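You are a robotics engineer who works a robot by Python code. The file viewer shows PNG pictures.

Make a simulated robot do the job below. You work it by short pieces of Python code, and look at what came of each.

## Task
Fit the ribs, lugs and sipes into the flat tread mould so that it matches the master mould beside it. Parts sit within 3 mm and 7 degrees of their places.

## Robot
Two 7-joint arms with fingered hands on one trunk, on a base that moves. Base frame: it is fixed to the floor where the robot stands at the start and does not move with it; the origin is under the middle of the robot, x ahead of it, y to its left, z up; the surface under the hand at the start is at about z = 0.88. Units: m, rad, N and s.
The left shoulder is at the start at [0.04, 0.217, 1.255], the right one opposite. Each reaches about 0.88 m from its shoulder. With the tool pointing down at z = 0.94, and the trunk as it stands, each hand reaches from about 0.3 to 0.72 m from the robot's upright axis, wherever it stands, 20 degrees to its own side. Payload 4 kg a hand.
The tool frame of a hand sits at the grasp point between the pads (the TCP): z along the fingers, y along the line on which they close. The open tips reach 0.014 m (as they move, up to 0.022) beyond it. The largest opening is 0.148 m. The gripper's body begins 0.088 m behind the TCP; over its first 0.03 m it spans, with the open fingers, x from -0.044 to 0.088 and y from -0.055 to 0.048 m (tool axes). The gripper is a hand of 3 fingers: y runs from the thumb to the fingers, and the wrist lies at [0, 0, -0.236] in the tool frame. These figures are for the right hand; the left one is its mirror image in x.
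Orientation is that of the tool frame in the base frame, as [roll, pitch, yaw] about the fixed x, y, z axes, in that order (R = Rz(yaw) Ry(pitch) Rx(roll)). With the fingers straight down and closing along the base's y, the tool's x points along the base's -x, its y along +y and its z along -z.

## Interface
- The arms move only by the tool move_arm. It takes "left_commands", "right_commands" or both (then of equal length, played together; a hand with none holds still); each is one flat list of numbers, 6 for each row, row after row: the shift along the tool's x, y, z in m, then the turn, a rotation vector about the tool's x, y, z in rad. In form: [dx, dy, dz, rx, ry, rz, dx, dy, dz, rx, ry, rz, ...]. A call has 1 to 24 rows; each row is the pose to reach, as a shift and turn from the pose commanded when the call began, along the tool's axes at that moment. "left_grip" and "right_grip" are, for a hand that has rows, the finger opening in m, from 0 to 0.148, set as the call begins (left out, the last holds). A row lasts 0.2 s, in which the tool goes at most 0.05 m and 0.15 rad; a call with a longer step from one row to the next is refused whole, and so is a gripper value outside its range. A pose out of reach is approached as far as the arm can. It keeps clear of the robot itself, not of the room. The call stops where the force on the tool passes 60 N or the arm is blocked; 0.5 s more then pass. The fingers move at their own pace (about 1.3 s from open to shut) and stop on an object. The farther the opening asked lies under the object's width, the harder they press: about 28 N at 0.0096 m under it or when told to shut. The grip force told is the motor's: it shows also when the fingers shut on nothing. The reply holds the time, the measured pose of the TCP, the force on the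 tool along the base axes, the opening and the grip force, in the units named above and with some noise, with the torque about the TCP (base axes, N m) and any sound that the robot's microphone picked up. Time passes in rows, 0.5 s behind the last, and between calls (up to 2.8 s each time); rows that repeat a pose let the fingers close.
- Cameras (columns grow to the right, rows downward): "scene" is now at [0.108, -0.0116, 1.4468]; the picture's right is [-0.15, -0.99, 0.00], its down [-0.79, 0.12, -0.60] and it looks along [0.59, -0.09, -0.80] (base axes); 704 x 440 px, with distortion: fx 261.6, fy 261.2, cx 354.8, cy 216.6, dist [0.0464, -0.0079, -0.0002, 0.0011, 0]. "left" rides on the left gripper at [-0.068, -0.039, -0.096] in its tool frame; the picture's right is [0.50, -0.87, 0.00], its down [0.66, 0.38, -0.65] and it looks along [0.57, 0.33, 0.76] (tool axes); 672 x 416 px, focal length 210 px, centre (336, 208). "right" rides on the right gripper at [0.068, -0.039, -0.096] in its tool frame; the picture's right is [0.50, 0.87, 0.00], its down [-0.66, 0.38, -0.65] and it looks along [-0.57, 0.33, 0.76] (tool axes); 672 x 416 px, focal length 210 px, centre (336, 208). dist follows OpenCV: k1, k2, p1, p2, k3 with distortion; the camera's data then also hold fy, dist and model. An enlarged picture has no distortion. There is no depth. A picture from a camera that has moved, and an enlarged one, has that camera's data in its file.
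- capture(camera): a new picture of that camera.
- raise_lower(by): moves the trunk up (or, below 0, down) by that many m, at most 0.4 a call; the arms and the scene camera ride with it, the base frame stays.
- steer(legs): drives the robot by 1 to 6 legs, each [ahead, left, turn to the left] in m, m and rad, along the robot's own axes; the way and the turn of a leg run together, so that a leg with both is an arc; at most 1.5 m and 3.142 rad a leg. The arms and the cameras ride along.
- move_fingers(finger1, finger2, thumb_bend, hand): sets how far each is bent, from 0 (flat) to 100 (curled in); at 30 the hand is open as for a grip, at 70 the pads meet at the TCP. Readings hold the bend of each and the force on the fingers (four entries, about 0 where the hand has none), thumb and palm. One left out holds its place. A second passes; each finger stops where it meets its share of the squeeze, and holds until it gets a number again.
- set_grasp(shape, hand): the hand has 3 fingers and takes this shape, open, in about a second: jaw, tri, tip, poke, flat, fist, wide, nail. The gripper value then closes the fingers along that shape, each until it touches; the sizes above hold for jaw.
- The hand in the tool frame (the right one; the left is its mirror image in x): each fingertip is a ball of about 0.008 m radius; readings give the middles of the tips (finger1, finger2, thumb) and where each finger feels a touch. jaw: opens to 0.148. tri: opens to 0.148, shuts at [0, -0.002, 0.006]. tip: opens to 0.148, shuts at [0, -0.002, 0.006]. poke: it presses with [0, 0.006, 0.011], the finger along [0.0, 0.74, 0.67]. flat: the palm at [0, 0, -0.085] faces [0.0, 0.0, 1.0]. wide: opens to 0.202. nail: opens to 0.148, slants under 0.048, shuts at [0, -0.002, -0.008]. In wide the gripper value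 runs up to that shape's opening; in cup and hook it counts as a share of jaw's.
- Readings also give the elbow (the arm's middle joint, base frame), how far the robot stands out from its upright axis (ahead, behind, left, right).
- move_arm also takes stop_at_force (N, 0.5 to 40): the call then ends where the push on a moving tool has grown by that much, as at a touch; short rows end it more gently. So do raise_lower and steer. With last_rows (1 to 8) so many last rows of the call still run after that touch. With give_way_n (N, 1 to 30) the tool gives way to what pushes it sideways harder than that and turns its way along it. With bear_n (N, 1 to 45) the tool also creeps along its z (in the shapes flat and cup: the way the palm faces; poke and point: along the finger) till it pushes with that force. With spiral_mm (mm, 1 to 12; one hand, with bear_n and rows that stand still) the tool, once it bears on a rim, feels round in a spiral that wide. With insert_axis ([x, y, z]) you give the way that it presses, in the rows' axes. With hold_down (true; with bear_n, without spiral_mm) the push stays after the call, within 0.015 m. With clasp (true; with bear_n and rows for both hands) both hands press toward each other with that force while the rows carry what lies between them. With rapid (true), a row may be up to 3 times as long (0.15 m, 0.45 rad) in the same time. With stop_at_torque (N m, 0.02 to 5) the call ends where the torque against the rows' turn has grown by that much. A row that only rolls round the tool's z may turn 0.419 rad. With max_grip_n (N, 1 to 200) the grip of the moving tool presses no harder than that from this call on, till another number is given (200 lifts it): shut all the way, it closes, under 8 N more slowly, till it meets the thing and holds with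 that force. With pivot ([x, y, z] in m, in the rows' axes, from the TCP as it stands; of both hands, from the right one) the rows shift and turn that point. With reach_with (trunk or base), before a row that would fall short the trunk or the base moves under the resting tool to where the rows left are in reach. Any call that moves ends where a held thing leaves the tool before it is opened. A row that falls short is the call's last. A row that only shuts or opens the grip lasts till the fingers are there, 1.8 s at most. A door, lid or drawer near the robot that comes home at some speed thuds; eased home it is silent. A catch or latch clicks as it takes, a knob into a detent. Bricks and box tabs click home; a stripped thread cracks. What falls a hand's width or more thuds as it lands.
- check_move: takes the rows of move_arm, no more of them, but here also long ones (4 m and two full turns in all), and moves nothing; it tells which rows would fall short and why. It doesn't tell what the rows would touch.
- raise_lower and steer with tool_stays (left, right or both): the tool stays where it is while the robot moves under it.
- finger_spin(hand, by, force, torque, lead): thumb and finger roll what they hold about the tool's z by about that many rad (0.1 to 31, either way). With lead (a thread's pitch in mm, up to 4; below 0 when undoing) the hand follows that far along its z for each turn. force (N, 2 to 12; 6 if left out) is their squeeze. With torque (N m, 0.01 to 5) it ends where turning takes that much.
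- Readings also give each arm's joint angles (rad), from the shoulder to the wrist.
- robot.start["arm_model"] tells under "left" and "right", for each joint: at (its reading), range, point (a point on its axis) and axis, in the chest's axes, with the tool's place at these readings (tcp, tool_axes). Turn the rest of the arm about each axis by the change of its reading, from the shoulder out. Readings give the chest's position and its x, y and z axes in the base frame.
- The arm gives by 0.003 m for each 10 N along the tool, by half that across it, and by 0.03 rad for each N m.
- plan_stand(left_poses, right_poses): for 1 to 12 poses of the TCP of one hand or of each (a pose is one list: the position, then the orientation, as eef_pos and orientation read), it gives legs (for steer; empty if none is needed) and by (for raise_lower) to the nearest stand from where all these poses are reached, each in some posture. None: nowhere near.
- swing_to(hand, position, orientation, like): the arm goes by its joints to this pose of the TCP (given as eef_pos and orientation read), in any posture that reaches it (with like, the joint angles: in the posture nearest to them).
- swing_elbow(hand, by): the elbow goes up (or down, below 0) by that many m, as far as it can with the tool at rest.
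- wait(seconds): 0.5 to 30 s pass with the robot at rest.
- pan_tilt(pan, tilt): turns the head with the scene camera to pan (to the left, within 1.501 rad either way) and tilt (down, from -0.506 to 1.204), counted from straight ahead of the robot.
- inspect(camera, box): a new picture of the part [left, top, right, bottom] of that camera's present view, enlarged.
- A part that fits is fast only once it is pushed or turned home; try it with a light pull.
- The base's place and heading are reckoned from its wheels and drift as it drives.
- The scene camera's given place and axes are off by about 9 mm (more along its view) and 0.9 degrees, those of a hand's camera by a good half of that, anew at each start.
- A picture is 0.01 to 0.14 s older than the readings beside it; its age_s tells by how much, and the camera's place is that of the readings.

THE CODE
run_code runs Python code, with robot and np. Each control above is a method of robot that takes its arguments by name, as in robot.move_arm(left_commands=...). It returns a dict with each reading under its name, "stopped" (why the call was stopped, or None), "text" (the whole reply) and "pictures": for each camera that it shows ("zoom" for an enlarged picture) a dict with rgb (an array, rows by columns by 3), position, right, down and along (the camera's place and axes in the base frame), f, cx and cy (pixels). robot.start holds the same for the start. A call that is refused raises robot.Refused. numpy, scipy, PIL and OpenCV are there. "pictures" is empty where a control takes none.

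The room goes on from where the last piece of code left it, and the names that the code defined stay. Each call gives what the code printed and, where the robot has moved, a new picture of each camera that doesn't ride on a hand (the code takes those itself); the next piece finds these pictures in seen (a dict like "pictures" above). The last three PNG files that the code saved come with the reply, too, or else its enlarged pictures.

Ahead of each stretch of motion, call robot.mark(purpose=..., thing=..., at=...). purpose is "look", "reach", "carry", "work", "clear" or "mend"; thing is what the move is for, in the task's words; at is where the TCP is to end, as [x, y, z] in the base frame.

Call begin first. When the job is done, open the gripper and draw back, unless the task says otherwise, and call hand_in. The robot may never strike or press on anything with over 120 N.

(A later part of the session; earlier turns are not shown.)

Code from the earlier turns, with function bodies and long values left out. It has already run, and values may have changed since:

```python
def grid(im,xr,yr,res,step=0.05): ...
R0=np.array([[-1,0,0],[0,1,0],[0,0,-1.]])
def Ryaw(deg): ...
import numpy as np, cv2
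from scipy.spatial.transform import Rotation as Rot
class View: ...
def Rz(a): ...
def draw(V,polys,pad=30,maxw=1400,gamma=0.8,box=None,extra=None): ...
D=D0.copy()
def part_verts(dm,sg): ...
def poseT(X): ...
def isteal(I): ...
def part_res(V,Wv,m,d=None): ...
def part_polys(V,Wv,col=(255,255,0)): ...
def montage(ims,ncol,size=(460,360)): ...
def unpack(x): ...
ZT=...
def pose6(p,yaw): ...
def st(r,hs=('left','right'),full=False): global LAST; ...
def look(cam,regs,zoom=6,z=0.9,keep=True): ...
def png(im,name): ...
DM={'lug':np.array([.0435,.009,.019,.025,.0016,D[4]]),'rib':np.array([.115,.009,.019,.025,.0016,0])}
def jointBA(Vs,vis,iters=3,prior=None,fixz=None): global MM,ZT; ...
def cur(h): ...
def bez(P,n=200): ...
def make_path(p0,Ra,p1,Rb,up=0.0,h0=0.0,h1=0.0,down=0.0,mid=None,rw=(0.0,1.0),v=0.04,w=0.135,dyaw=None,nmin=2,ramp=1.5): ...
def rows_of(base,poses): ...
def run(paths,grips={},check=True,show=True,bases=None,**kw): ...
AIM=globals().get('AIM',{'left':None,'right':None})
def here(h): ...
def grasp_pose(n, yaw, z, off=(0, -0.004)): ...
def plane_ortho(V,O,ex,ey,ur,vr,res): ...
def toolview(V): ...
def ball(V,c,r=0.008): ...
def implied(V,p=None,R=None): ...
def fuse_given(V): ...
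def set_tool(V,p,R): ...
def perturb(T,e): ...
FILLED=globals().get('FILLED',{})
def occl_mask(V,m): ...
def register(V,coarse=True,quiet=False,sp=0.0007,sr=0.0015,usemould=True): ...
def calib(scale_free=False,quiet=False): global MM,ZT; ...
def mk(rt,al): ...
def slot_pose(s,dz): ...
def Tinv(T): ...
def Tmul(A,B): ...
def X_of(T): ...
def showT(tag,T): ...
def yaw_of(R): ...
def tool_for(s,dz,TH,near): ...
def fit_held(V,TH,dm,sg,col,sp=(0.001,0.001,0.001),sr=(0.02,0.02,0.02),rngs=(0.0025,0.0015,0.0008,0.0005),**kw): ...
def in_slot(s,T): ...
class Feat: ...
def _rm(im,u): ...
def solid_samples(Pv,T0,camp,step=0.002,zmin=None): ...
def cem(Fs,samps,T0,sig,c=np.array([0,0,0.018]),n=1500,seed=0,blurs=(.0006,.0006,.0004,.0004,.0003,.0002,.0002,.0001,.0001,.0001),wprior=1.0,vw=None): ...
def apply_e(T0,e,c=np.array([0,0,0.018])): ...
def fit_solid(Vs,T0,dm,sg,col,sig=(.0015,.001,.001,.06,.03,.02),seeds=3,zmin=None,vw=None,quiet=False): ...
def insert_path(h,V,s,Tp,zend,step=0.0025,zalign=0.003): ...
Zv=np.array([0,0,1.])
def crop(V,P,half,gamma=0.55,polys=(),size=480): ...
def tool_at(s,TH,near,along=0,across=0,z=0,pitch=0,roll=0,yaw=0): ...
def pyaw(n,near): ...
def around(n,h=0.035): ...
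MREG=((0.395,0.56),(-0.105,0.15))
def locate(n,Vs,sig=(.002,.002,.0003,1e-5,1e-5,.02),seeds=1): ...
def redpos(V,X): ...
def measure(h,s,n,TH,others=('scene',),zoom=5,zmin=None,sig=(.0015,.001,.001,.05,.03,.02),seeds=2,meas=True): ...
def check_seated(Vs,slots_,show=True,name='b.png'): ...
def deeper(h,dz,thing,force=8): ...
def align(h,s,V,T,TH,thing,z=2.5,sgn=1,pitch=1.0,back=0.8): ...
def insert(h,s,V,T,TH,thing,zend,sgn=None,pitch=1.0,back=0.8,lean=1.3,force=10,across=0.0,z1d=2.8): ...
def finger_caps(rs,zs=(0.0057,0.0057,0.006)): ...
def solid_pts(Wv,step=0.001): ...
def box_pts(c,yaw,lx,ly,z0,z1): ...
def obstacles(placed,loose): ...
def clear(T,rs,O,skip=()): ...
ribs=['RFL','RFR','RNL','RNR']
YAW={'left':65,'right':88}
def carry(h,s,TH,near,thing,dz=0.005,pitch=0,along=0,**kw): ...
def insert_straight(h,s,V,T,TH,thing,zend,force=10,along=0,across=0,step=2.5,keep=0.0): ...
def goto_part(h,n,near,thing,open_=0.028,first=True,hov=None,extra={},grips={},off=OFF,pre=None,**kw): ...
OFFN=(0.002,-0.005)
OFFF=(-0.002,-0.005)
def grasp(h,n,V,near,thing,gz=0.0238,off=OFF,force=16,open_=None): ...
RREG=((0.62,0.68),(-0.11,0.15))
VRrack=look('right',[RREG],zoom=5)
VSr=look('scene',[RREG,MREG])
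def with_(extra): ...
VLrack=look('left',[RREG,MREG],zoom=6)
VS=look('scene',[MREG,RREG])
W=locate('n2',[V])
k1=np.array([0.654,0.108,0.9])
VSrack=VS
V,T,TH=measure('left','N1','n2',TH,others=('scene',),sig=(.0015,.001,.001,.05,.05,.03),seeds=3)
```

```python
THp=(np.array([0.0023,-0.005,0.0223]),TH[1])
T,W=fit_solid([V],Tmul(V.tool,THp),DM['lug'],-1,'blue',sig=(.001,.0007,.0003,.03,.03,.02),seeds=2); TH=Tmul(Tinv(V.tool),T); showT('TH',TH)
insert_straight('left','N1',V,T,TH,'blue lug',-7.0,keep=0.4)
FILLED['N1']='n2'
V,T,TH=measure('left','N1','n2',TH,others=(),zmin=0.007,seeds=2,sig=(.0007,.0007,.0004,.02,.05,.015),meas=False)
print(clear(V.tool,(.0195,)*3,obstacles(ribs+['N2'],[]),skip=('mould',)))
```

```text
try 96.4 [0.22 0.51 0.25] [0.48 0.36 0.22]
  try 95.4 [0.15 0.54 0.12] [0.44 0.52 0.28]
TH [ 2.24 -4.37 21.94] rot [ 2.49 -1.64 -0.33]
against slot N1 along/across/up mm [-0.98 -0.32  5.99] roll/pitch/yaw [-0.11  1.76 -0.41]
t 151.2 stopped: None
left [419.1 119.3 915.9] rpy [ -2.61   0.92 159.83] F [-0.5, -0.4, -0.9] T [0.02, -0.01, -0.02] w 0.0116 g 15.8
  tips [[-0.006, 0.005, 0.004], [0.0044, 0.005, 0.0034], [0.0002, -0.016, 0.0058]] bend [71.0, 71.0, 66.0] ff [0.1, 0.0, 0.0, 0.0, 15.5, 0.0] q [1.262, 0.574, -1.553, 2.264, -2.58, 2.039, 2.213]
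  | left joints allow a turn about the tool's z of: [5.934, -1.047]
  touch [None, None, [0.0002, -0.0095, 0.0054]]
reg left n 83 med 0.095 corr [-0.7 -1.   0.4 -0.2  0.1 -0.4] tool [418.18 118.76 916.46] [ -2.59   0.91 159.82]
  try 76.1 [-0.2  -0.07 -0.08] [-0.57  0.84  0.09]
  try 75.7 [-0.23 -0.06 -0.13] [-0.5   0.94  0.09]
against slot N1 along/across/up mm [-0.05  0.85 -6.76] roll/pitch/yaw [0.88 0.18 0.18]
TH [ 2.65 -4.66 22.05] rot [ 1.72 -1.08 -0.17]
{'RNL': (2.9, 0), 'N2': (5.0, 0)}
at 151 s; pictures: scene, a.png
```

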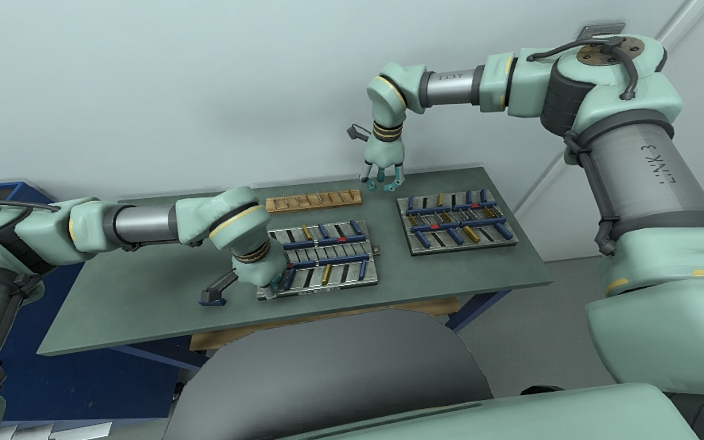

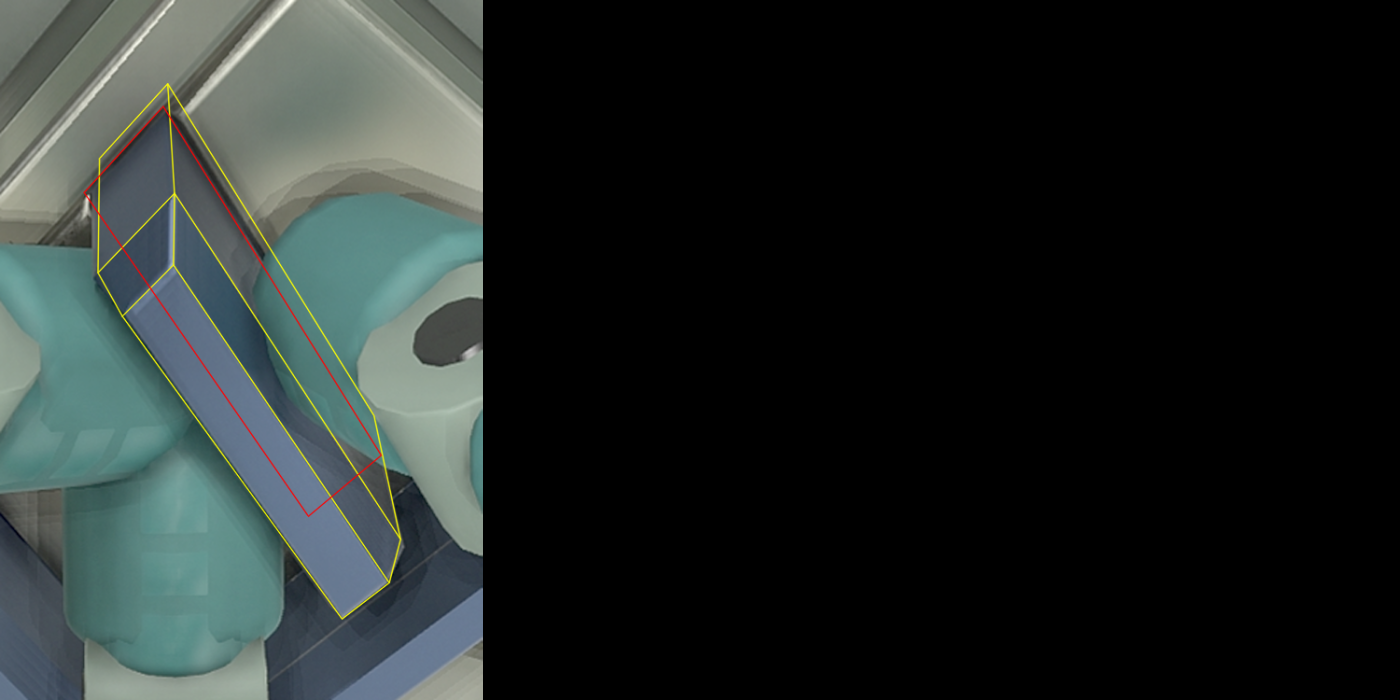

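```python
goto_part('left','f3',82,'blue lug',open_=0.024,off=OFFF,up=0.022,h0=0.02,h1=0.015)
V=look('left',[around('f3')],zoom=4); register(V,usemould=False)
VS=look('scene',[MREG]); register(VS); check_seated([VS],['N1'])
W=locate('f3',[V]); png(draw(V,part_polys(V,W),pad=100,gamma=0.7,maxw=700),'a.png')
```

```text
rows 16 turn -78
t 155.5 stopped: None
left [398.4 245.2 940.5] rpy [ 0.09 -0.17 81.57] F [0.2, 0.2, -0.2] T [0.0, -0.01, -0.01] w 0.0243 g 0.1
  tips [[-0.0173, 0.01, 0.0062], [0.0172, 0.0108, 0.0061], [0.0, -0.0202, 0.0061]] bend [63.0, 64.0, 63.0] ff [0.1, 0.0, 0.1, 0.0, 0.0, 0.0] q [1.496, 1.004, -1.763, 2.388, -2.318, 1.719, 0.731]
  | left joints allow a turn about the tool's z of: [4.014, -2.793]
reg left n 0 med 0.000 corr [0. 0. 0. 0. 0. 0.] tool [399.13 244.82 941.02] [ 8.00e-02 -1.70e-01  8.16e+01]
reg scene n 338 med 0.201 corr [-0.1 -0.1  0.4  0.1  0.1  0.3] tool [ 166.95  -11.73 1439.25] 
against slot N1 along/across/up mm [-0.07  0.13 -9.22] roll/pitch/yaw [-0.14  0.07 -0.04]
  try 122.7 [-0.25 -0.24  0.06] [-0.    0.    0.18]
f3 [404.34 243.81 880.03] 81.84 ZT 879.93
at 156 s; pictures: scene, b.png, a.png
```

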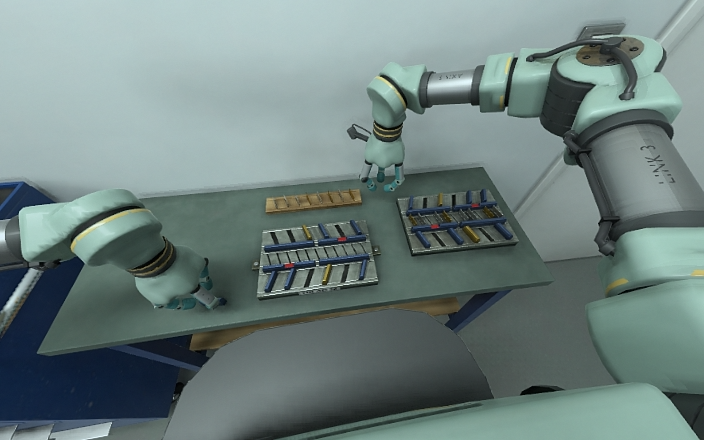

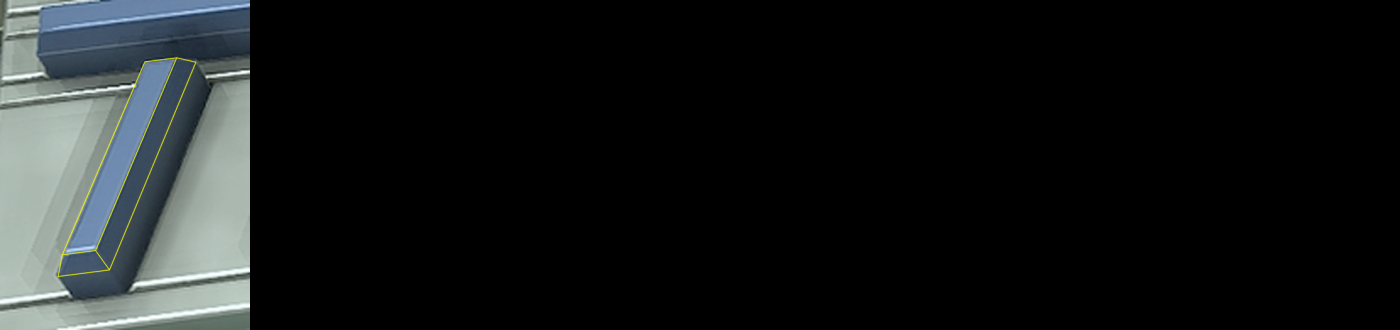

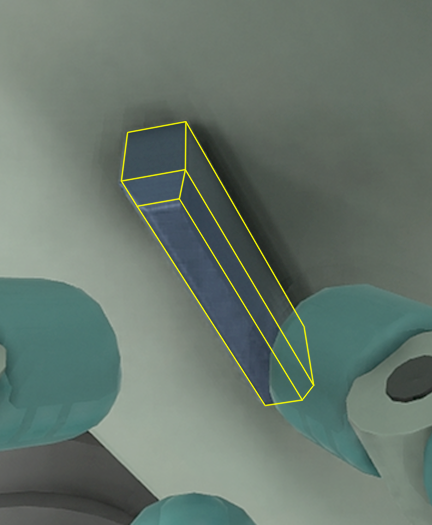

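```python
TH=grasp('left','f3',V,82,'blue lug',off=OFFF,open_=0.028)
carry('left','F1',TH,198.5,'blue lug',up=0.035,h0=0.03,h1=0.025,dz=0.0055)
V,T,TH=measure('left','F1','f3',TH,others=('scene',),sig=(.0015,.001,.0006,.05,.05,.03),seeds=3)
```

```text
t 156.9 stopped: None
left [399.7 242.2 901.9] rpy [-0.15  0.17 82.08] F [-0.2, 0.7, 0.0] T [0.02, 0.0, 0.04] w 0.0282 g 0.1
  | left joints allow a turn about the tool's z of: [4.189, -2.793]
t 158.1 stopped: None
left [399.4 241.9 901.7] rpy [-0.15  0.17 82.08] F [0.1, 0.4, 0.2] T [0.0, 0.01, -0.02] w 0.0117 g 13.6
  tips [[-0.0137, 0.0072, 0.0061], [0.0086, 0.0055, 0.006], [-0.0004, -0.0163, 0.007]] bend [66.0, 69.0, 66.0] ff [0.1, 1.4, 0.0, 0.0, 1.4, 0.1] q [1.396, 0.986, -1.789, 2.347, -2.402, 1.651, 0.77]
  | left joints allow a turn about the tool's z of: [4.189, -2.793]
  touch [None, [0.0079, -0.0005, 0.0054], [0.0001, -0.0099, 0.0071]]
rows 21 turn 117
t 162.7 stopped: None
left [541.7 114.7 930.1] rpy [-2.2700e+00  1.1000e-01 -1.6132e+02] F [0.5, 0.3, -1.4] T [-0.02, 0.01, 0.0] w 0.0109 g 16.0
  tips [[-0.0072, 0.0038, 0.004], [0.0045, 0.0048, 0.0042], [0.0004, -0.0147, 0.0062]] bend [71.0, 71.0, 66.0] ff [12.7, 14.1, 0.0, 0.1, 21.0, 0.1] q [1.299, 0.485, -1.424, 1.768, -2.503, 2.058, 2.457]
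  | left joints allow a turn about the tool's z of: [5.76, -0.698]
reg left n 239 med 0.115 corr [-0.6 -0.1 -0.3  0.7 -0.6 -0.5] tool [541.56 114.5  929.9 ] [  -2.3     0.17 -161.43]
reg scene n 292 med 0.155 corr [ 0.  -0.1  0.2 -0.3  0.2  0.1] tool [ 167.81  -12.26 1436.4 ] 
  try 223.0 [ 2.06 -0.99  1.58] [-0.86  1.27 -1.73]
  try 222.9 [ 2.04 -0.99  1.56] [-0.86  1.24 -1.72]
  try 222.2 [ 1.96 -0.99  1.45] [-0.84  1.1  -1.69]
against slot F1 along/across/up mm [-1.19 -0.19  7.55] roll/pitch/yaw [ 0.7  -1.37 -1.63]
TH [-3.76 -5.76 21.14] rot [ 1.61  1.24 -1.75]
at 163 s; pictures: scene, a.png
```

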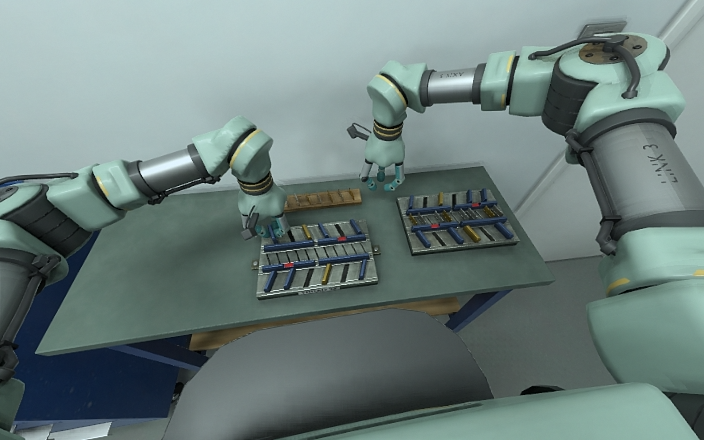

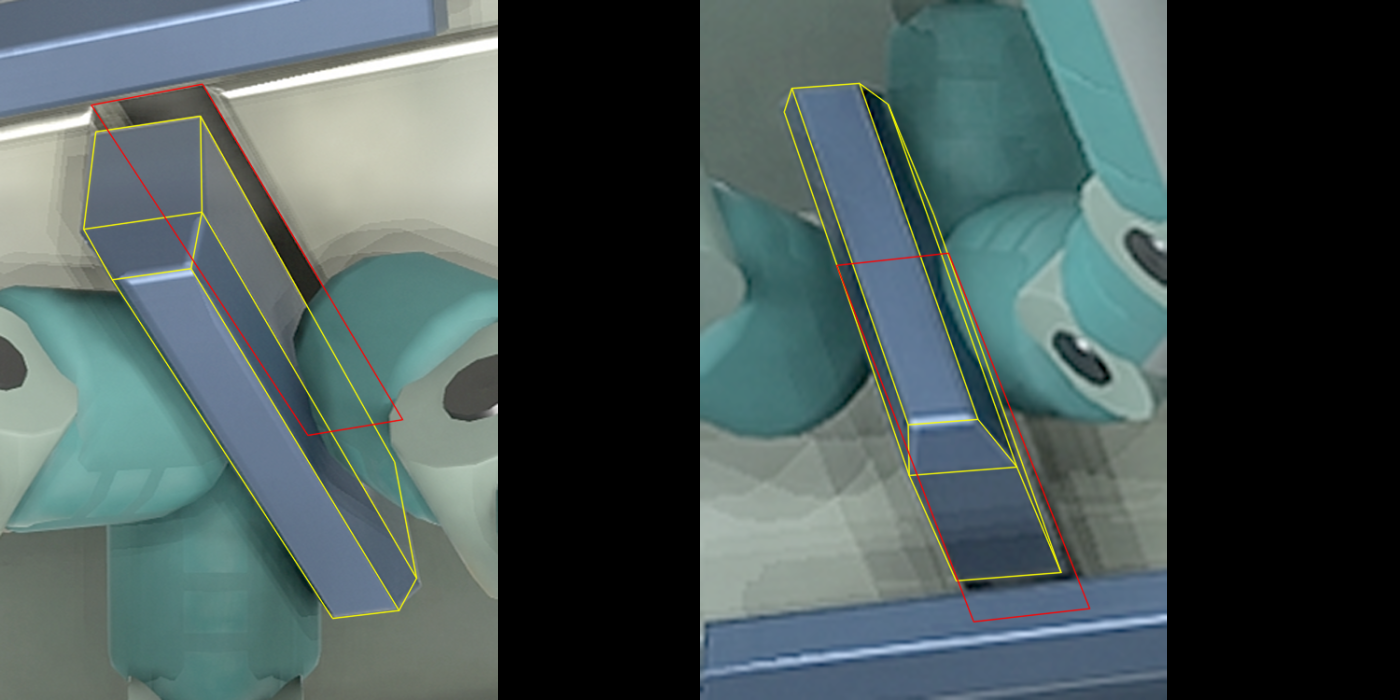

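```python
insert_straight('left','F1',V,T,TH,'blue lug',-6.3,keep=0.4)
FILLED['F1']='f3'
V,T,TH=measure('left','F1','f3',TH,others=('scene',),zmin=0.007,seeds=2,sig=(.0007,.0007,.0004,.02,.05,.015),meas=False)
print(clear(V.tool,(.0195,)*3,obstacles(ribs+['F3'],[]),skip=('mould',)))
```

```text
against slot F1 along/across/up mm [-1.19 -0.19  7.55] roll/pitch/yaw [ 0.7  -1.37 -1.63]
t 164.4 stopped: None
left [541.4 116.3 916.3] rpy [  -2.1    -0.57 -159.95] F [2.0, 0.1, 1.0] T [0.06, -0.04, -0.02] w 0.0107 g 15.9
  tips [[-0.0072, 0.0038, 0.004], [0.0045, 0.0048, 0.0042], [0.0004, -0.0147, 0.0062]] bend [71.0, 71.0, 66.0] ff [13.3, 14.7, 0.1, 0.1, 24.1, 0.0] q [1.267, 0.489, -1.417, 1.749, -2.51, 2.037, 2.471]
  | left joints allow a turn about the tool's z of: [5.76, -0.698]
  touch [[-0.0059, 0.0003, 0.0066], [0.0037, -0.001, 0.0066], [0.0005, -0.0106, 0.0064]]
reg left n 216 med 0.119 corr [ 0.1 -0.8 -0.5  0.1 -1.  -0.4] tool [542.25 115.78 916.29] [  -2.07   -0.51 -159.92]
reg scene n 286 med 0.150 corr [-0.  -0.   0.2 -0.2  0.2  0.1] tool [ 168.09  -12.64 1436.45] 
  try 152.1 [-0.3   0.18 -0.18] [ 0.26 -0.12 -0.  ]
  try 152.1 [-0.29  0.17 -0.11] [ 0.49 -0.19  0.05]
against slot F1 along/across/up mm [-0.53  0.41 -6.14] roll/pitch/yaw [ 0.4   0.53 -0.16]
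TH [-3.75 -5.55 21.23] rot [ 1.65  0.01 -1.8 ]
{'RFL': (4.3, 1)}
at 164 s; pictures: scene, a.png
```

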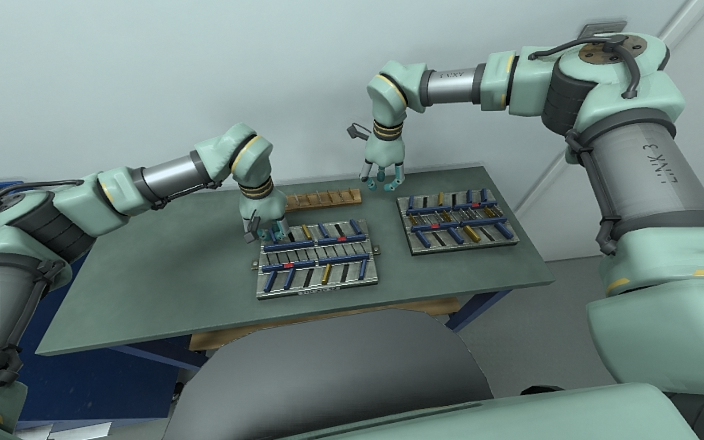

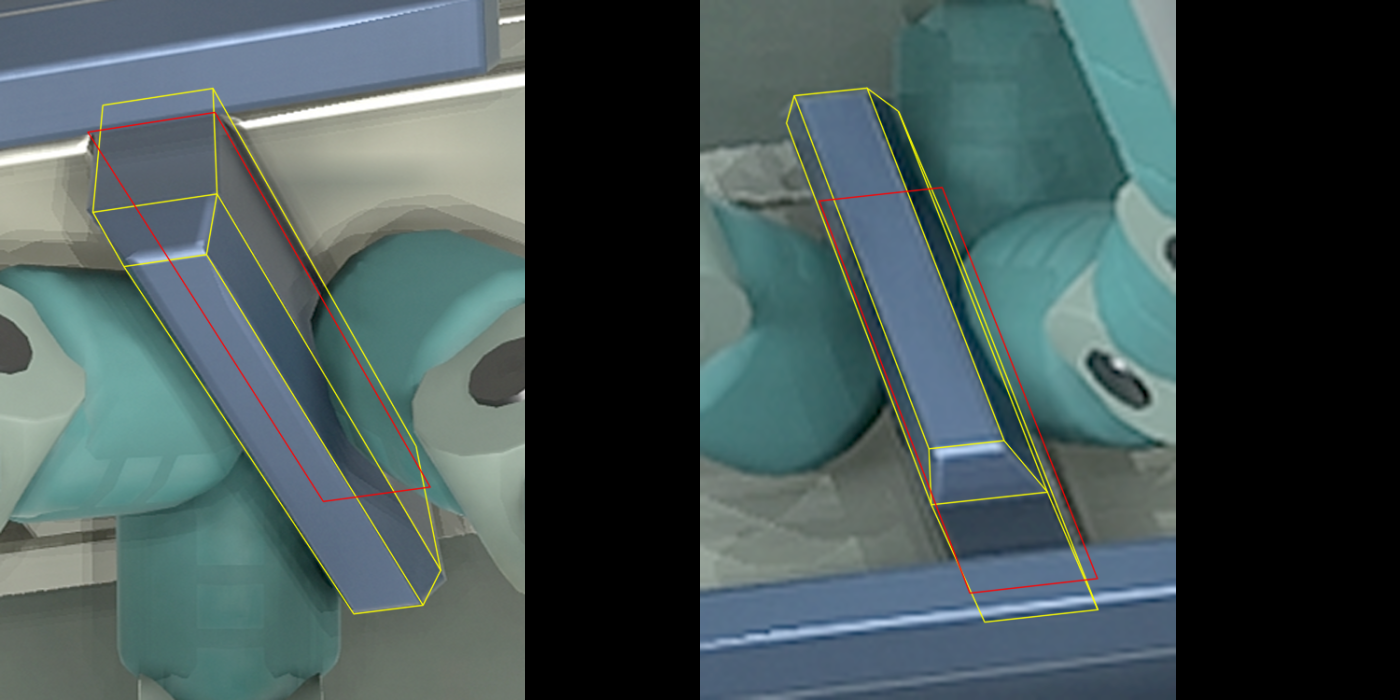

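```python
Vlast=V
VLr2=look('left',[RREG],zoom=6); set_tool(VLr2,*V.tool)
xr=(0.61,0.69); yr=(0.075,0.15); res=0.00016
png(np.hstack([grid((255*(U.ortho(xr,yr,0.9085,res)/255.)**0.75).astype(np.uint8),xr,yr,res,0.01) for U in (VLrack,VSrack,VLr2)]),'a.png')
print([np.round(U.pose()[0],4) for U in (VLrack,VSrack,VLr2)])
```

```text
[array([0.6665, 0.1847, 1.0406]), array([ 0.1712, -0.0188,  1.4468]), array([0.4638, 0.1253, 1.0185])]
at 164 s; pictures: a.png
```

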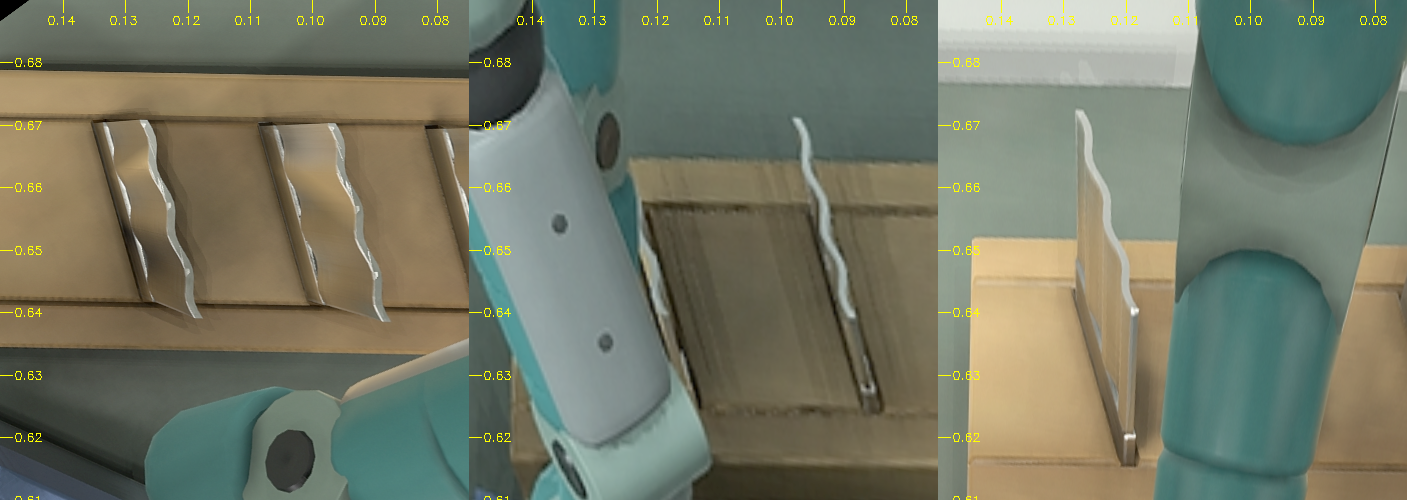

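```python
def opt(px,py,k): return np.array([xr[1]-py*res,yr[1]-(px-469*k)*res,0.9085])
def tri(obs):
    A=np.zeros((3,3)); b=np.zeros(3)
    for U,P in obs:
        o=U.pose()[0]; d=(P-o)/np.linalg.norm(P-o); M=np.eye(3)-np.outer(d,d); A+=M; b+=M@o
    X=np.linalg.solve(A,b); return X,[round(np.linalg.norm(np.cross(X-U.pose()[0],(P-U.pose()[0])/np.linalg.norm(P-U.pose()[0])))*1e3,2) for U,P in obs]
F_={'top far':[(VLrack,opt(144,120,0)),(VLr2,opt(1080,110,2))],'top near':[(VLrack,opt(198,318,0)),(VLr2,opt(1135,309,2))],
'foot near':[(VLrack,opt(150,300,0)),(VLr2,opt(1130,435,2))],'rack near':[(VLrack,opt(145,303,0)),(VLr2,opt(1130,466,2))],
'k2 top far':[(VLrack,opt(332,124,0)),(VSrack,opt(796,118,1))],'k2 top near':[(VLrack,opt(385,321,0)),(VSrack,opt(851,318,1))],'k2 foot near':[(VLrack,opt(316,304,0)),(VSrack,opt(868,386,1))],'k2 rack near':[(VLrack,opt(312,306,0)),(VSrack,opt(872,413,1))]}
for k,o in F_.items():
    X,e=tri(o); print(k,np.round(X*1e3,2),e)
xr2=(0.635,0.675); yr2=(0.085,0.135)
png(grid((255*(VLrack.ortho(xr2,yr2,0.9093,0.00004)/255.)**0.75).astype(np.uint8),xr2,yr2,0.00004,0.005),'a.png')
```

```text
top far [670.78 127.29 909.34] [np.float64(0.03), np.float64(0.03)]
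top near [639.29 118.6  909.25] [np.float64(0.08), np.float64(0.08)]
foot near [639.54 119.15 894.71] [np.float64(0.68), np.float64(0.68)]
rack near [638.4  118.83 891.58] [np.float64(0.52), np.float64(0.52)]
k2 top far [670.16  97.49 909.48] [np.float64(0.04), np.float64(0.04)]
k2 top near [638.73  88.77 908.98] [np.float64(0.02), np.float64(0.02)]
k2 foot near [639.21  89.52 894.56] [np.float64(0.97), np.float64(0.97)]
k2 rack near [637.92  88.98 891.57] [np.float64(0.27), np.float64(0.27)]
at 164 s; pictures: a.png
```

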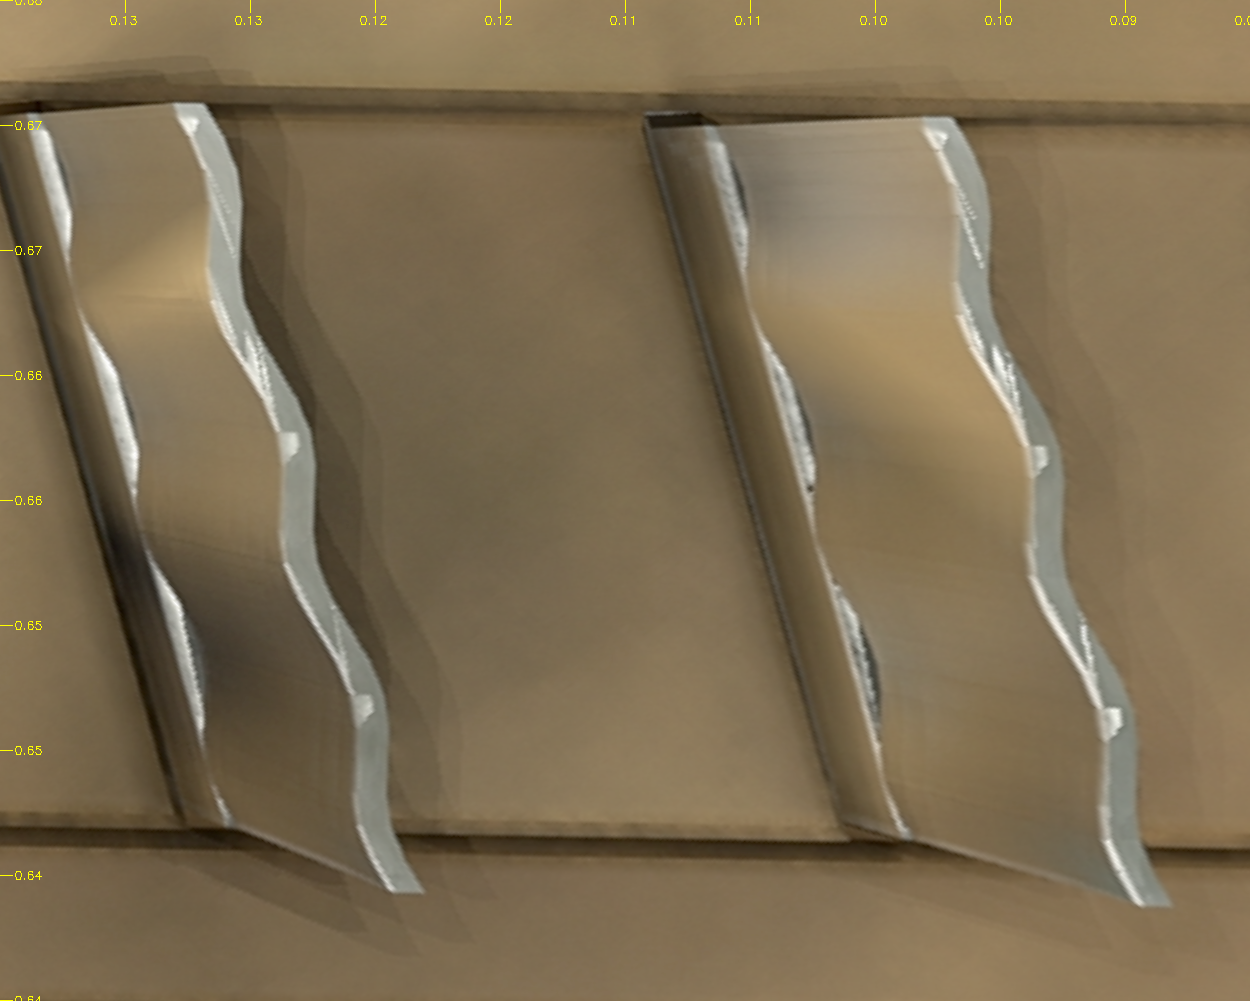

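```python
SP=dict(L=0.0327,H=0.025,F=0.010,t=0.00125,w=0.002,a=0.0005,sk=np.tan(D[8]))
def sipe_curves(cam,zmin=None):
    """visible edges in the sipe's frame, seen from cam (same frame): list of (points, weight)"""
    L,H,F,t,w,a,sk=[SP[k] for k in ('L','H','F','t','w','a','sk')]; C=[]; z0=zmin or 0
    s=np.linspace(-L/2,L/2,37); sy=np.sign(cam[1]); sx=np.sign(cam[0])
    for g in (-1,1):
        y=-a*np.sin(6*np.pi*s/L)+g*t/2; C.append((np.stack([s+sk*y,y,np.full_like(s,H)],1),0.8))
    def seg(p,q,n,wt): C.append((np.linspace(p,q,n),wt))
    def c(e,g,half,z): return np.array([e*L/2+sk*g*half,g*half,z])
    for e in (-1,1):
        seg(c(e,-1,t/2,H),c(e,1,t/2,H),4,1.0)
        for g in (-1,1):
            if e==sx or g==sy:
                seg(c(e,g,t/2,max(F,z0)),c(e,g,t/2,H),13,0.8 if e==sx else 1.0)
                if z0<F: seg(c(e,g,w/2,z0),c(e,g,w/2,F),max(3,int((F-z0)/0.001)),0.8 if e==sx else 1.0)
    if z0<F: seg(c(sx,-1,w/2,F),c(sx,1,w/2,F),3,0.6); seg(c(-1,sy,w/2,F),c(1,sy,w/2,F),22,0.5)
    if not zmin: seg(c(sx,-1,w/2,0),c(sx,1,w/2,0),5,1.0); seg(c(-1,sy,w/2,0),c(1,sy,w/2,0),30,1.0)
    return C
def sipe_samples(T,camp,zmin=None):
    A=[];Tt=[];wt=[]
    for P,w in sipe_curves((camp-T[0])@T[1],zmin):
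        d=np.diff(P,axis=0); A.append((P[1:]+P[:-1])/2); Tt.append(d/np.linalg.norm(d,axis=1,keepdims=True)); wt+=[w]*len(d)
    A=np.vstack(A); return A,np.vstack(Tt),np.array(wt),np.zeros(len(A),bool)
def sipe_polys(V,T,col=(255,0,255),zmin=None):
    return [(P[i:i+2]@T[1].T+T[0],col) for P,w in sipe_curves((V.pose()[0]-T[0])@T[1],zmin) for i in range(len(P)-1)]
def fit_sipe(Vs,T0,sig,zmin=None,seeds=2,quiet=False,vw=None,blurs=(.0005,.0004,.0003,.0003,.0002,.0002,.0001,.0001,.00007,.00007)):
    Pv=part_verts(DM['sipe'],0); Fs=[Feat(V,Pv@T0[1].T+T0[0],None) for V in Vs]
    sm=[sipe_samples(T0,V.pose()[0],zmin) for V in Vs]; c=np.array([0,0,0.02])
    res=sorted([cem(Fs,sm,T0,sig,c=c,seed=k,vw=vw,n=2500,blurs=blurs) for k in range(seeds)],key=lambda r:-r[1])
    if not quiet:
        for e,s in res: print('  try %.1f'%s,np.round(e[:3]*1e3,2),np.round(np.degrees(e[3:]),2))
    return apply_e(T0,res[0][0],c)
def show_sipe(Vs,T,zmin=None,extra=[],name='a.png',half=0.024,both=True):
    c=T[0]+T[1][:,2]*0.012; n=len(Vs); size=min(700,1400//(n*(2 if both and n==1 else 1)))
    top=[crop(V,c,half,gamma=0.7,polys=sipe_polys(V,T,zmin=zmin)+extra,size=size) for V in Vs]
    raw=[crop(V,c,half,gamma=0.7,size=size) for V in Vs] if both else []
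    png(np.hstack(top+raw) if n==1 or not both else np.vstack([np.hstack(top),np.hstack(raw)]),name)
ZS=0.9093-SP['H']; KX={}
for i in range(8):
    KX[i+1]=poseT([0.655-0.00058*i,0.123-0.03*i,ZS,np.radians(15.6)])
for i in range(1,9):
    Vs=[VSr] if i<7 else []
    Vs+={1:[VLrack,VLr2],2:[VLrack],3:[VLrack],7:[VRrack],8:[VRrack]}.get(i,[])
    KX[i]=fit_sipe(Vs,KX[i],(.0007,.0007,.0002,.01,.003,.01),zmin=0.0085,seeds=1,quiet=True); X=X_of(KX[i]); print(i,np.round(X[:3]*1e3,2),np.round(np.degrees(X[3:]),2))
show_sipe([VLrack,VLr2,VSr],KX[1],zmin=0.008,both=False)
```

```text
1 [655.16 122.86 884.16] [15.38 -0.48  0.06]
2 [654.6   92.75 883.95] [15.19 -0.61  0.04]
3 [654.02  62.83 884.07] [15.45 -0.22  0.08]
4 [653.    32.76 884.28] [15.68  0.11 -0.06]
5 [652.77   2.84 884.3 ] [ 1.538e+01  1.500e-01 -1.000e-02]
6 [652.26 -27.33 884.31] [15.56 -0.2  -0.03]
7 [651.28 -56.73 884.3 ] [ 1.544e+01 -8.000e-02  1.000e-02]
8 [650.7  -86.66 884.26] [1.567e+01 1.000e-02 2.000e-02]
at 164 s; pictures: a.png
```

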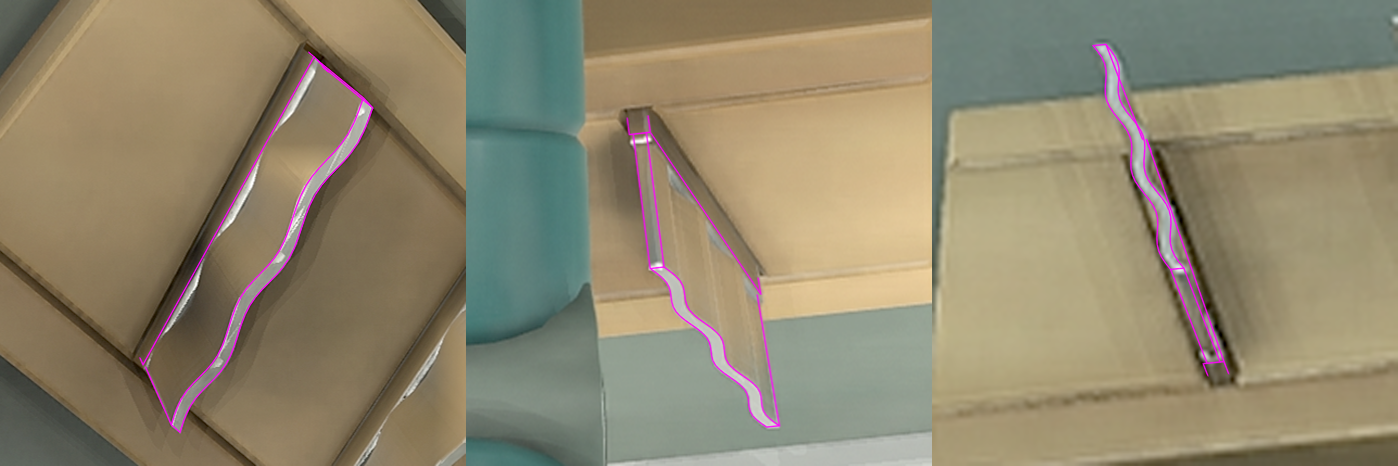

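```python
SP['F']=0.011; SGZ=0.026; SOFF=(0.0035,-0.0027)
def sipe_grasp_pose(i,dz=0,off=SOFF):
    X=X_of(KX[i]); R=Ryaw(np.degrees(X[3])+180); c=KX[i][0]+KX[i][1][:,2]*0.02
    return np.array([c[0],c[1],KX[i][0][2]+SGZ+dz])-R@np.array([off[0],off[1],0]),R
def goto_sipe(h,i,thing,open_,first=True,pre=None,extra={},**kw):
    p,R=sipe_grasp_pose(i,0.022); a=dict(up=0.02,h0=0.025,h1=0.02,down=0.015,rw=(0.08,0.92)); a.update(kw)
    head=[here(h)] if first else []; S=here(h)
    if pre is not None: head+=[(S[0]+S[1]@np.array(q),S[1]) for q in pre]; S=head[-1]
    path=head+make_path(*S,p,R,**a); print('rows',len(path)); YAW[h]=196
    robot.mark(purpose='reach',thing=thing,at=list(p)); return run({h:path,**extra},{h:open_})
def see_sipe(h,i,scene=True):
    c=KX[i][0]; reg=((c[0]-0.02,c[0]+0.02),(c[1]-0.012,c[1]+0.012))
    V=look(h,[reg],zoom=6); register(V,usemould=False,quiet=True)
    T=fit_sipe([V],KX[i],(.0015,.0015,.0002,.006,.002,.012),zmin=0.0085,seeds=2)
    # shift the tool's pose so that the sipe stays where the rack was measured
    X0,X1=X_of(KX[i]),X_of(T); dR=Rz(X0[3]-X1[3]); c0=KX[i][0]+KX[i][1][:,2]*.02; c1=T[0]+T[1][:,2]*.02
    show_sipe([V],T,zmin=0.008)
    p,R=V.tool; d=c0-c1; d[2]=0; set_tool(V,c1+d+dR@(p-c1),dR@R)
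    print('tool',np.round(V.tool[0]*1e3,2),np.round(Rot.from_matrix(V.tool[1]@R0.T).as_euler('xyz',degrees=True),2),'aim',np.round(AIM[h][0]*1e3,2) if AIM[h] else None)
    showT('sipe in tool',Tmul(Tinv(V.tool),(KX[i][0],KX[i][1]@Rz(np.pi))))
    return V
goto_sipe('left',1,'silver sipe',0.023)
V=see_sipe('left',1)
VS=look('scene',[MREG]); register(VS); check_seated([VS],['F1'])
```

```text
rows 8
t 167.2 stopped: None
left [652.6 119.3 931.9] rpy [ 3.0000e-02 -2.3000e-01 -1.6447e+02] F [0.9, 0.2, -0.9] T [-0.03, 0.03, 0.0] w 0.0225 g 0.0
  tips [[-0.017, 0.0102, 0.0058], [0.0161, 0.0088, 0.0057], [0.0001, -0.019, 0.0062]] bend [64.0, 64.0, 64.0] ff [0.1, 0.1, 0.1, 0.1, 0.1, 0.0] q [1.361, 0.349, -1.419, 1.236, -2.402, 1.92, 2.091]
  | left joints allow a turn about the tool's z of: [5.236, -1.047]
  try 118.8 [ 0.13 -0.38  0.06] [ 0.2  -0.03  0.18]
  try 118.8 [ 0.14 -0.38  0.06] [ 0.2  -0.03  0.18]
tool [652.35 119.65 932.3 ] [ 1.2000e-01 -2.2000e-01 -1.6465e+02] aim [652.47 119.49 932.16]
sipe in tool [ 3.74 -2.45 48.12] rot [0.36 0.16 0.02]
reg scene n 302 med 0.161 corr [-0.1 -0.1  0.3 -0.2  0.1  0.4] tool [ 168.14  -12.81 1436.47] 
against slot F1 along/across/up mm [-0.6   0.8  -8.98] roll/pitch/yaw [ 0.93  2.24 -0.72]
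at 167 s; pictures: scene, a.png, b.png
```

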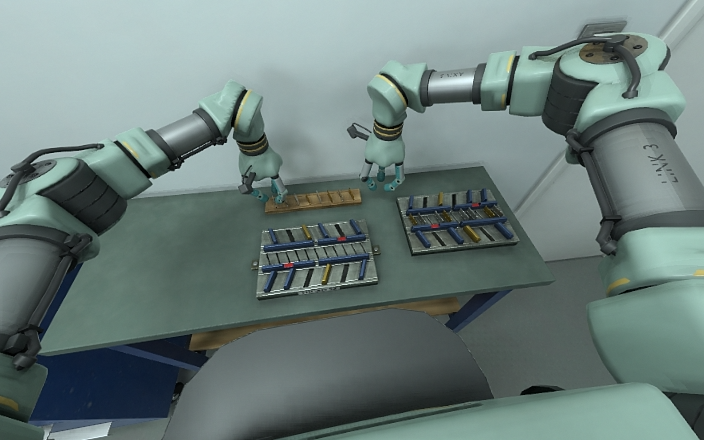

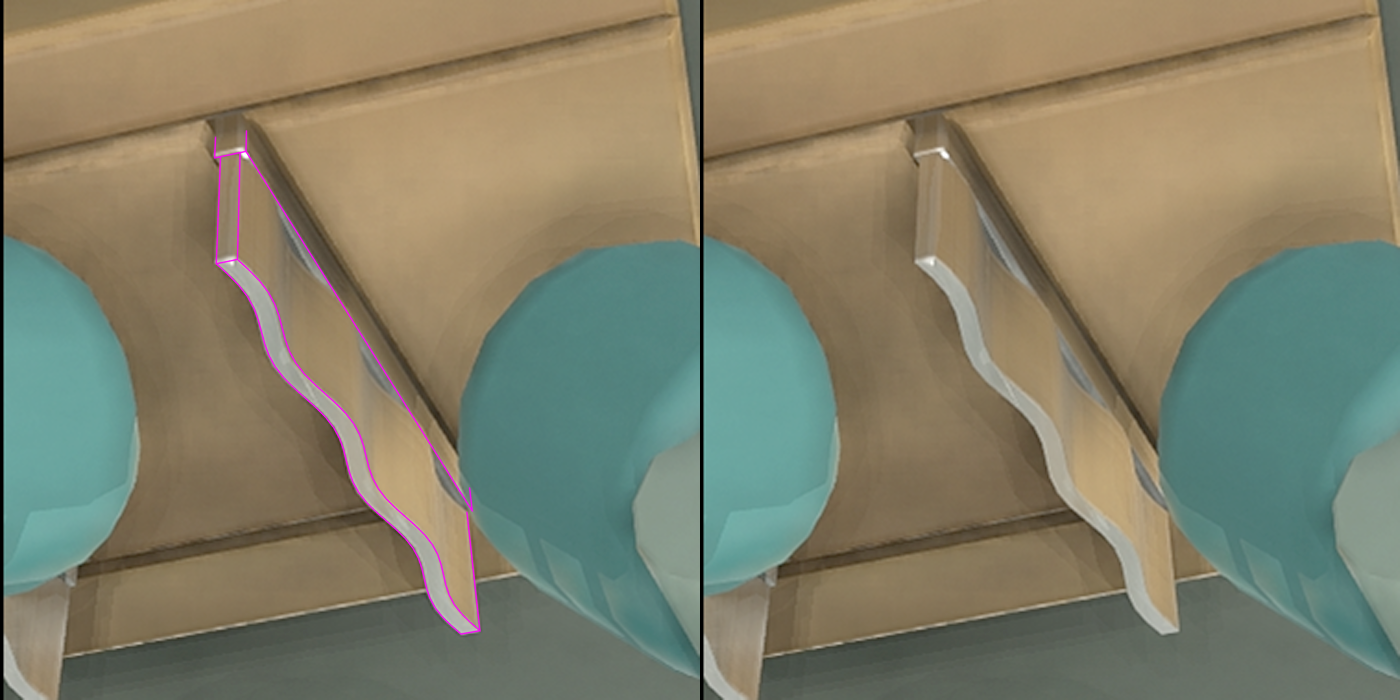

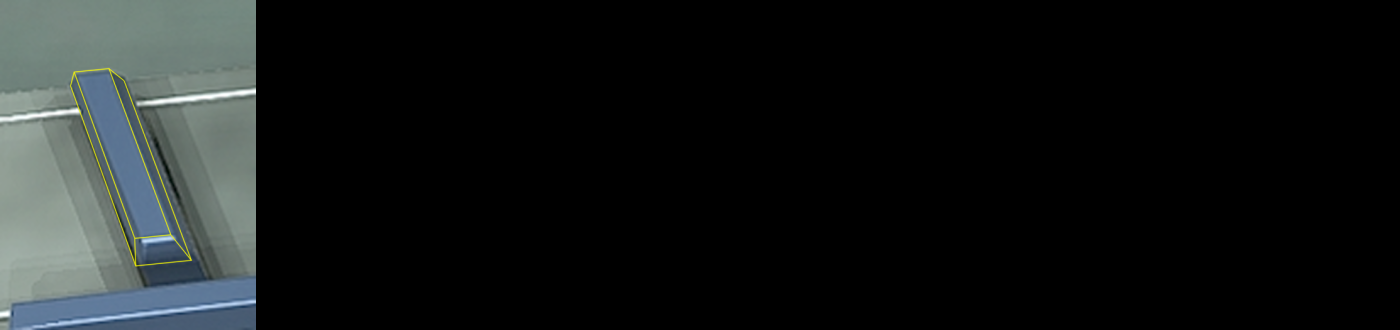

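```python
def down_sipe(h,i,V,thing,open_=0.014):
    AIM[h]=V.tool; pg,Rg=sipe_grasp_pose(i)
    robot.mark(purpose='reach',thing=thing,at=list(pg))
    run({h:make_path(*here(h),pg,Rg,down=0.014,v=0.008,ramp=1.5)},{h:open_})
    return see_sipe(h,i)
V=down_sipe('left',1,V,'silver sipe')
```

```text
t 168.7 stopped: None
left [653.  119.  921.1] rpy [ 9.0000e-02  7.4000e-01 -1.6442e+02] F [-1.3, -1.0, 18.5] T [-0.01, 0.14, 0.0] w 0.0136 g 0.1
  tips [[-0.0072, 0.0025, 0.0013], [0.0122, 0.0083, 0.0059], [-0.0003, -0.0154, 0.0062]] bend [71.0, 67.0, 66.0] ff [19.0, 0.0, 0.1, 0.1, 0.0, 0.0] q [1.339, 0.342, -1.421, 1.227, -2.419, 1.89, 2.105]
  | left joints allow a turn about the tool's z of: [5.236, -1.047]
  try 55.3 [ 0.28 -0.69 -0.02] [ 0.44  0.   -0.11]
  try 55.2 [ 0.28 -0.69 -0.02] [ 0.43 -0.01 -0.1 ]
tool [652.18 119.76 920.07] [ 5.0000e-02  7.6000e-01 -1.6435e+02] aim [652.47 119.49 910.16]
sipe in tool [ 3.22 -2.21 35.95] rot [ 0.43 -0.82 -0.27]
at 169 s; pictures: scene, a.png
```

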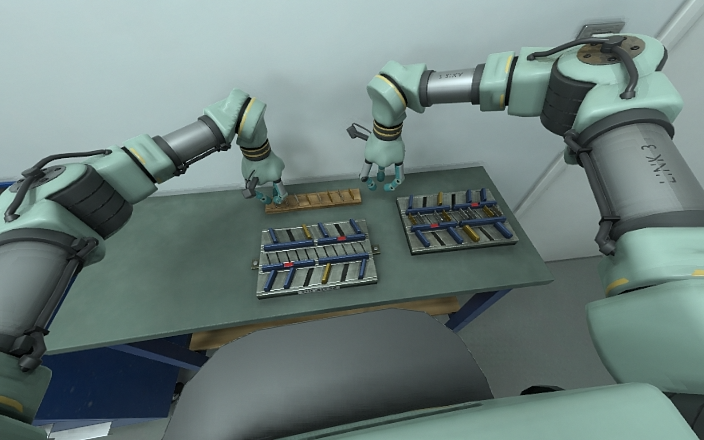

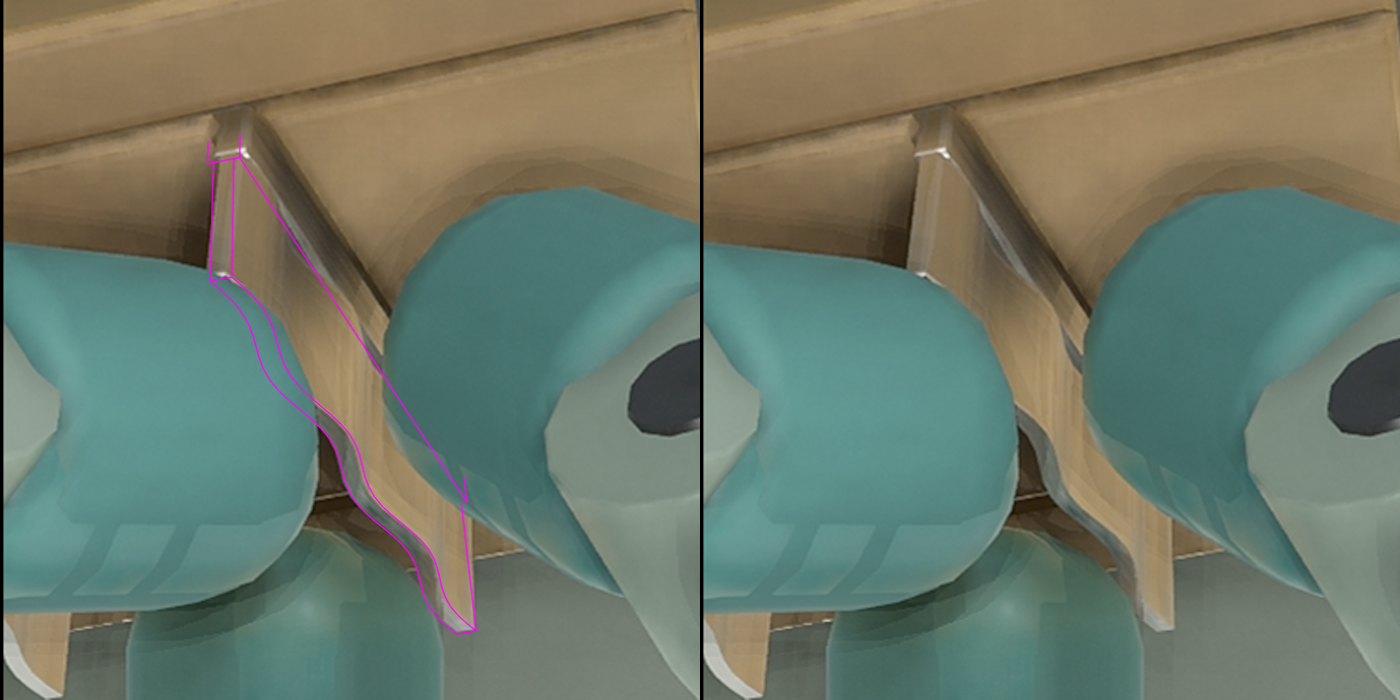

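```python
pg,Rg=sipe_grasp_pose(1,0.016,off=(0.0035,-0.0042))
pA,RA=here('left')
robot.mark(purpose='mend',thing='silver sipe',at=list(pg))
run({'left':[(pA+Zv*0.007,RA),(pA+Zv*0.013,RA),(pg,Rg)]})
V=see_sipe('left',1)
```

```text
t 169.9 stopped: None
left [651.6 118.5 926.4] rpy [-3.0000e-02  2.9000e-01 -1.6453e+02] F [0.1, -0.1, 0.7] T [-0.01, 0.0, 0.01] w 0.0144 g 0.0
  tips [[-0.0137, 0.0078, 0.0058], [0.0131, 0.0073, 0.006], [-0.0003, -0.0154, 0.0062]] bend [66.0, 66.0, 66.0] ff [0.0, 0.1, 0.1, 0.1, 0.0, 0.0] q [1.353, 0.347, -1.424, 1.243, -2.414, 1.908, 2.108]
  | left joints allow a turn about the tool's z of: [5.236, -1.047]
  try 88.5 [ 0.67 -1.51  0.03] [ 0.37 -0.04  0.13]
  try 88.4 [ 0.68 -1.52  0.01] [ 0.35 -0.03  0.13]
tool [650.76 119.42 927.26] [-1.3000e-01  3.5000e-01 -1.6469e+02] aim [652.87 118.05 926.16]
sipe in tool [ 4.89 -2.05 43.14] rot [ 0.61 -0.4   0.06]
at 170 s; pictures: scene, a.png
```

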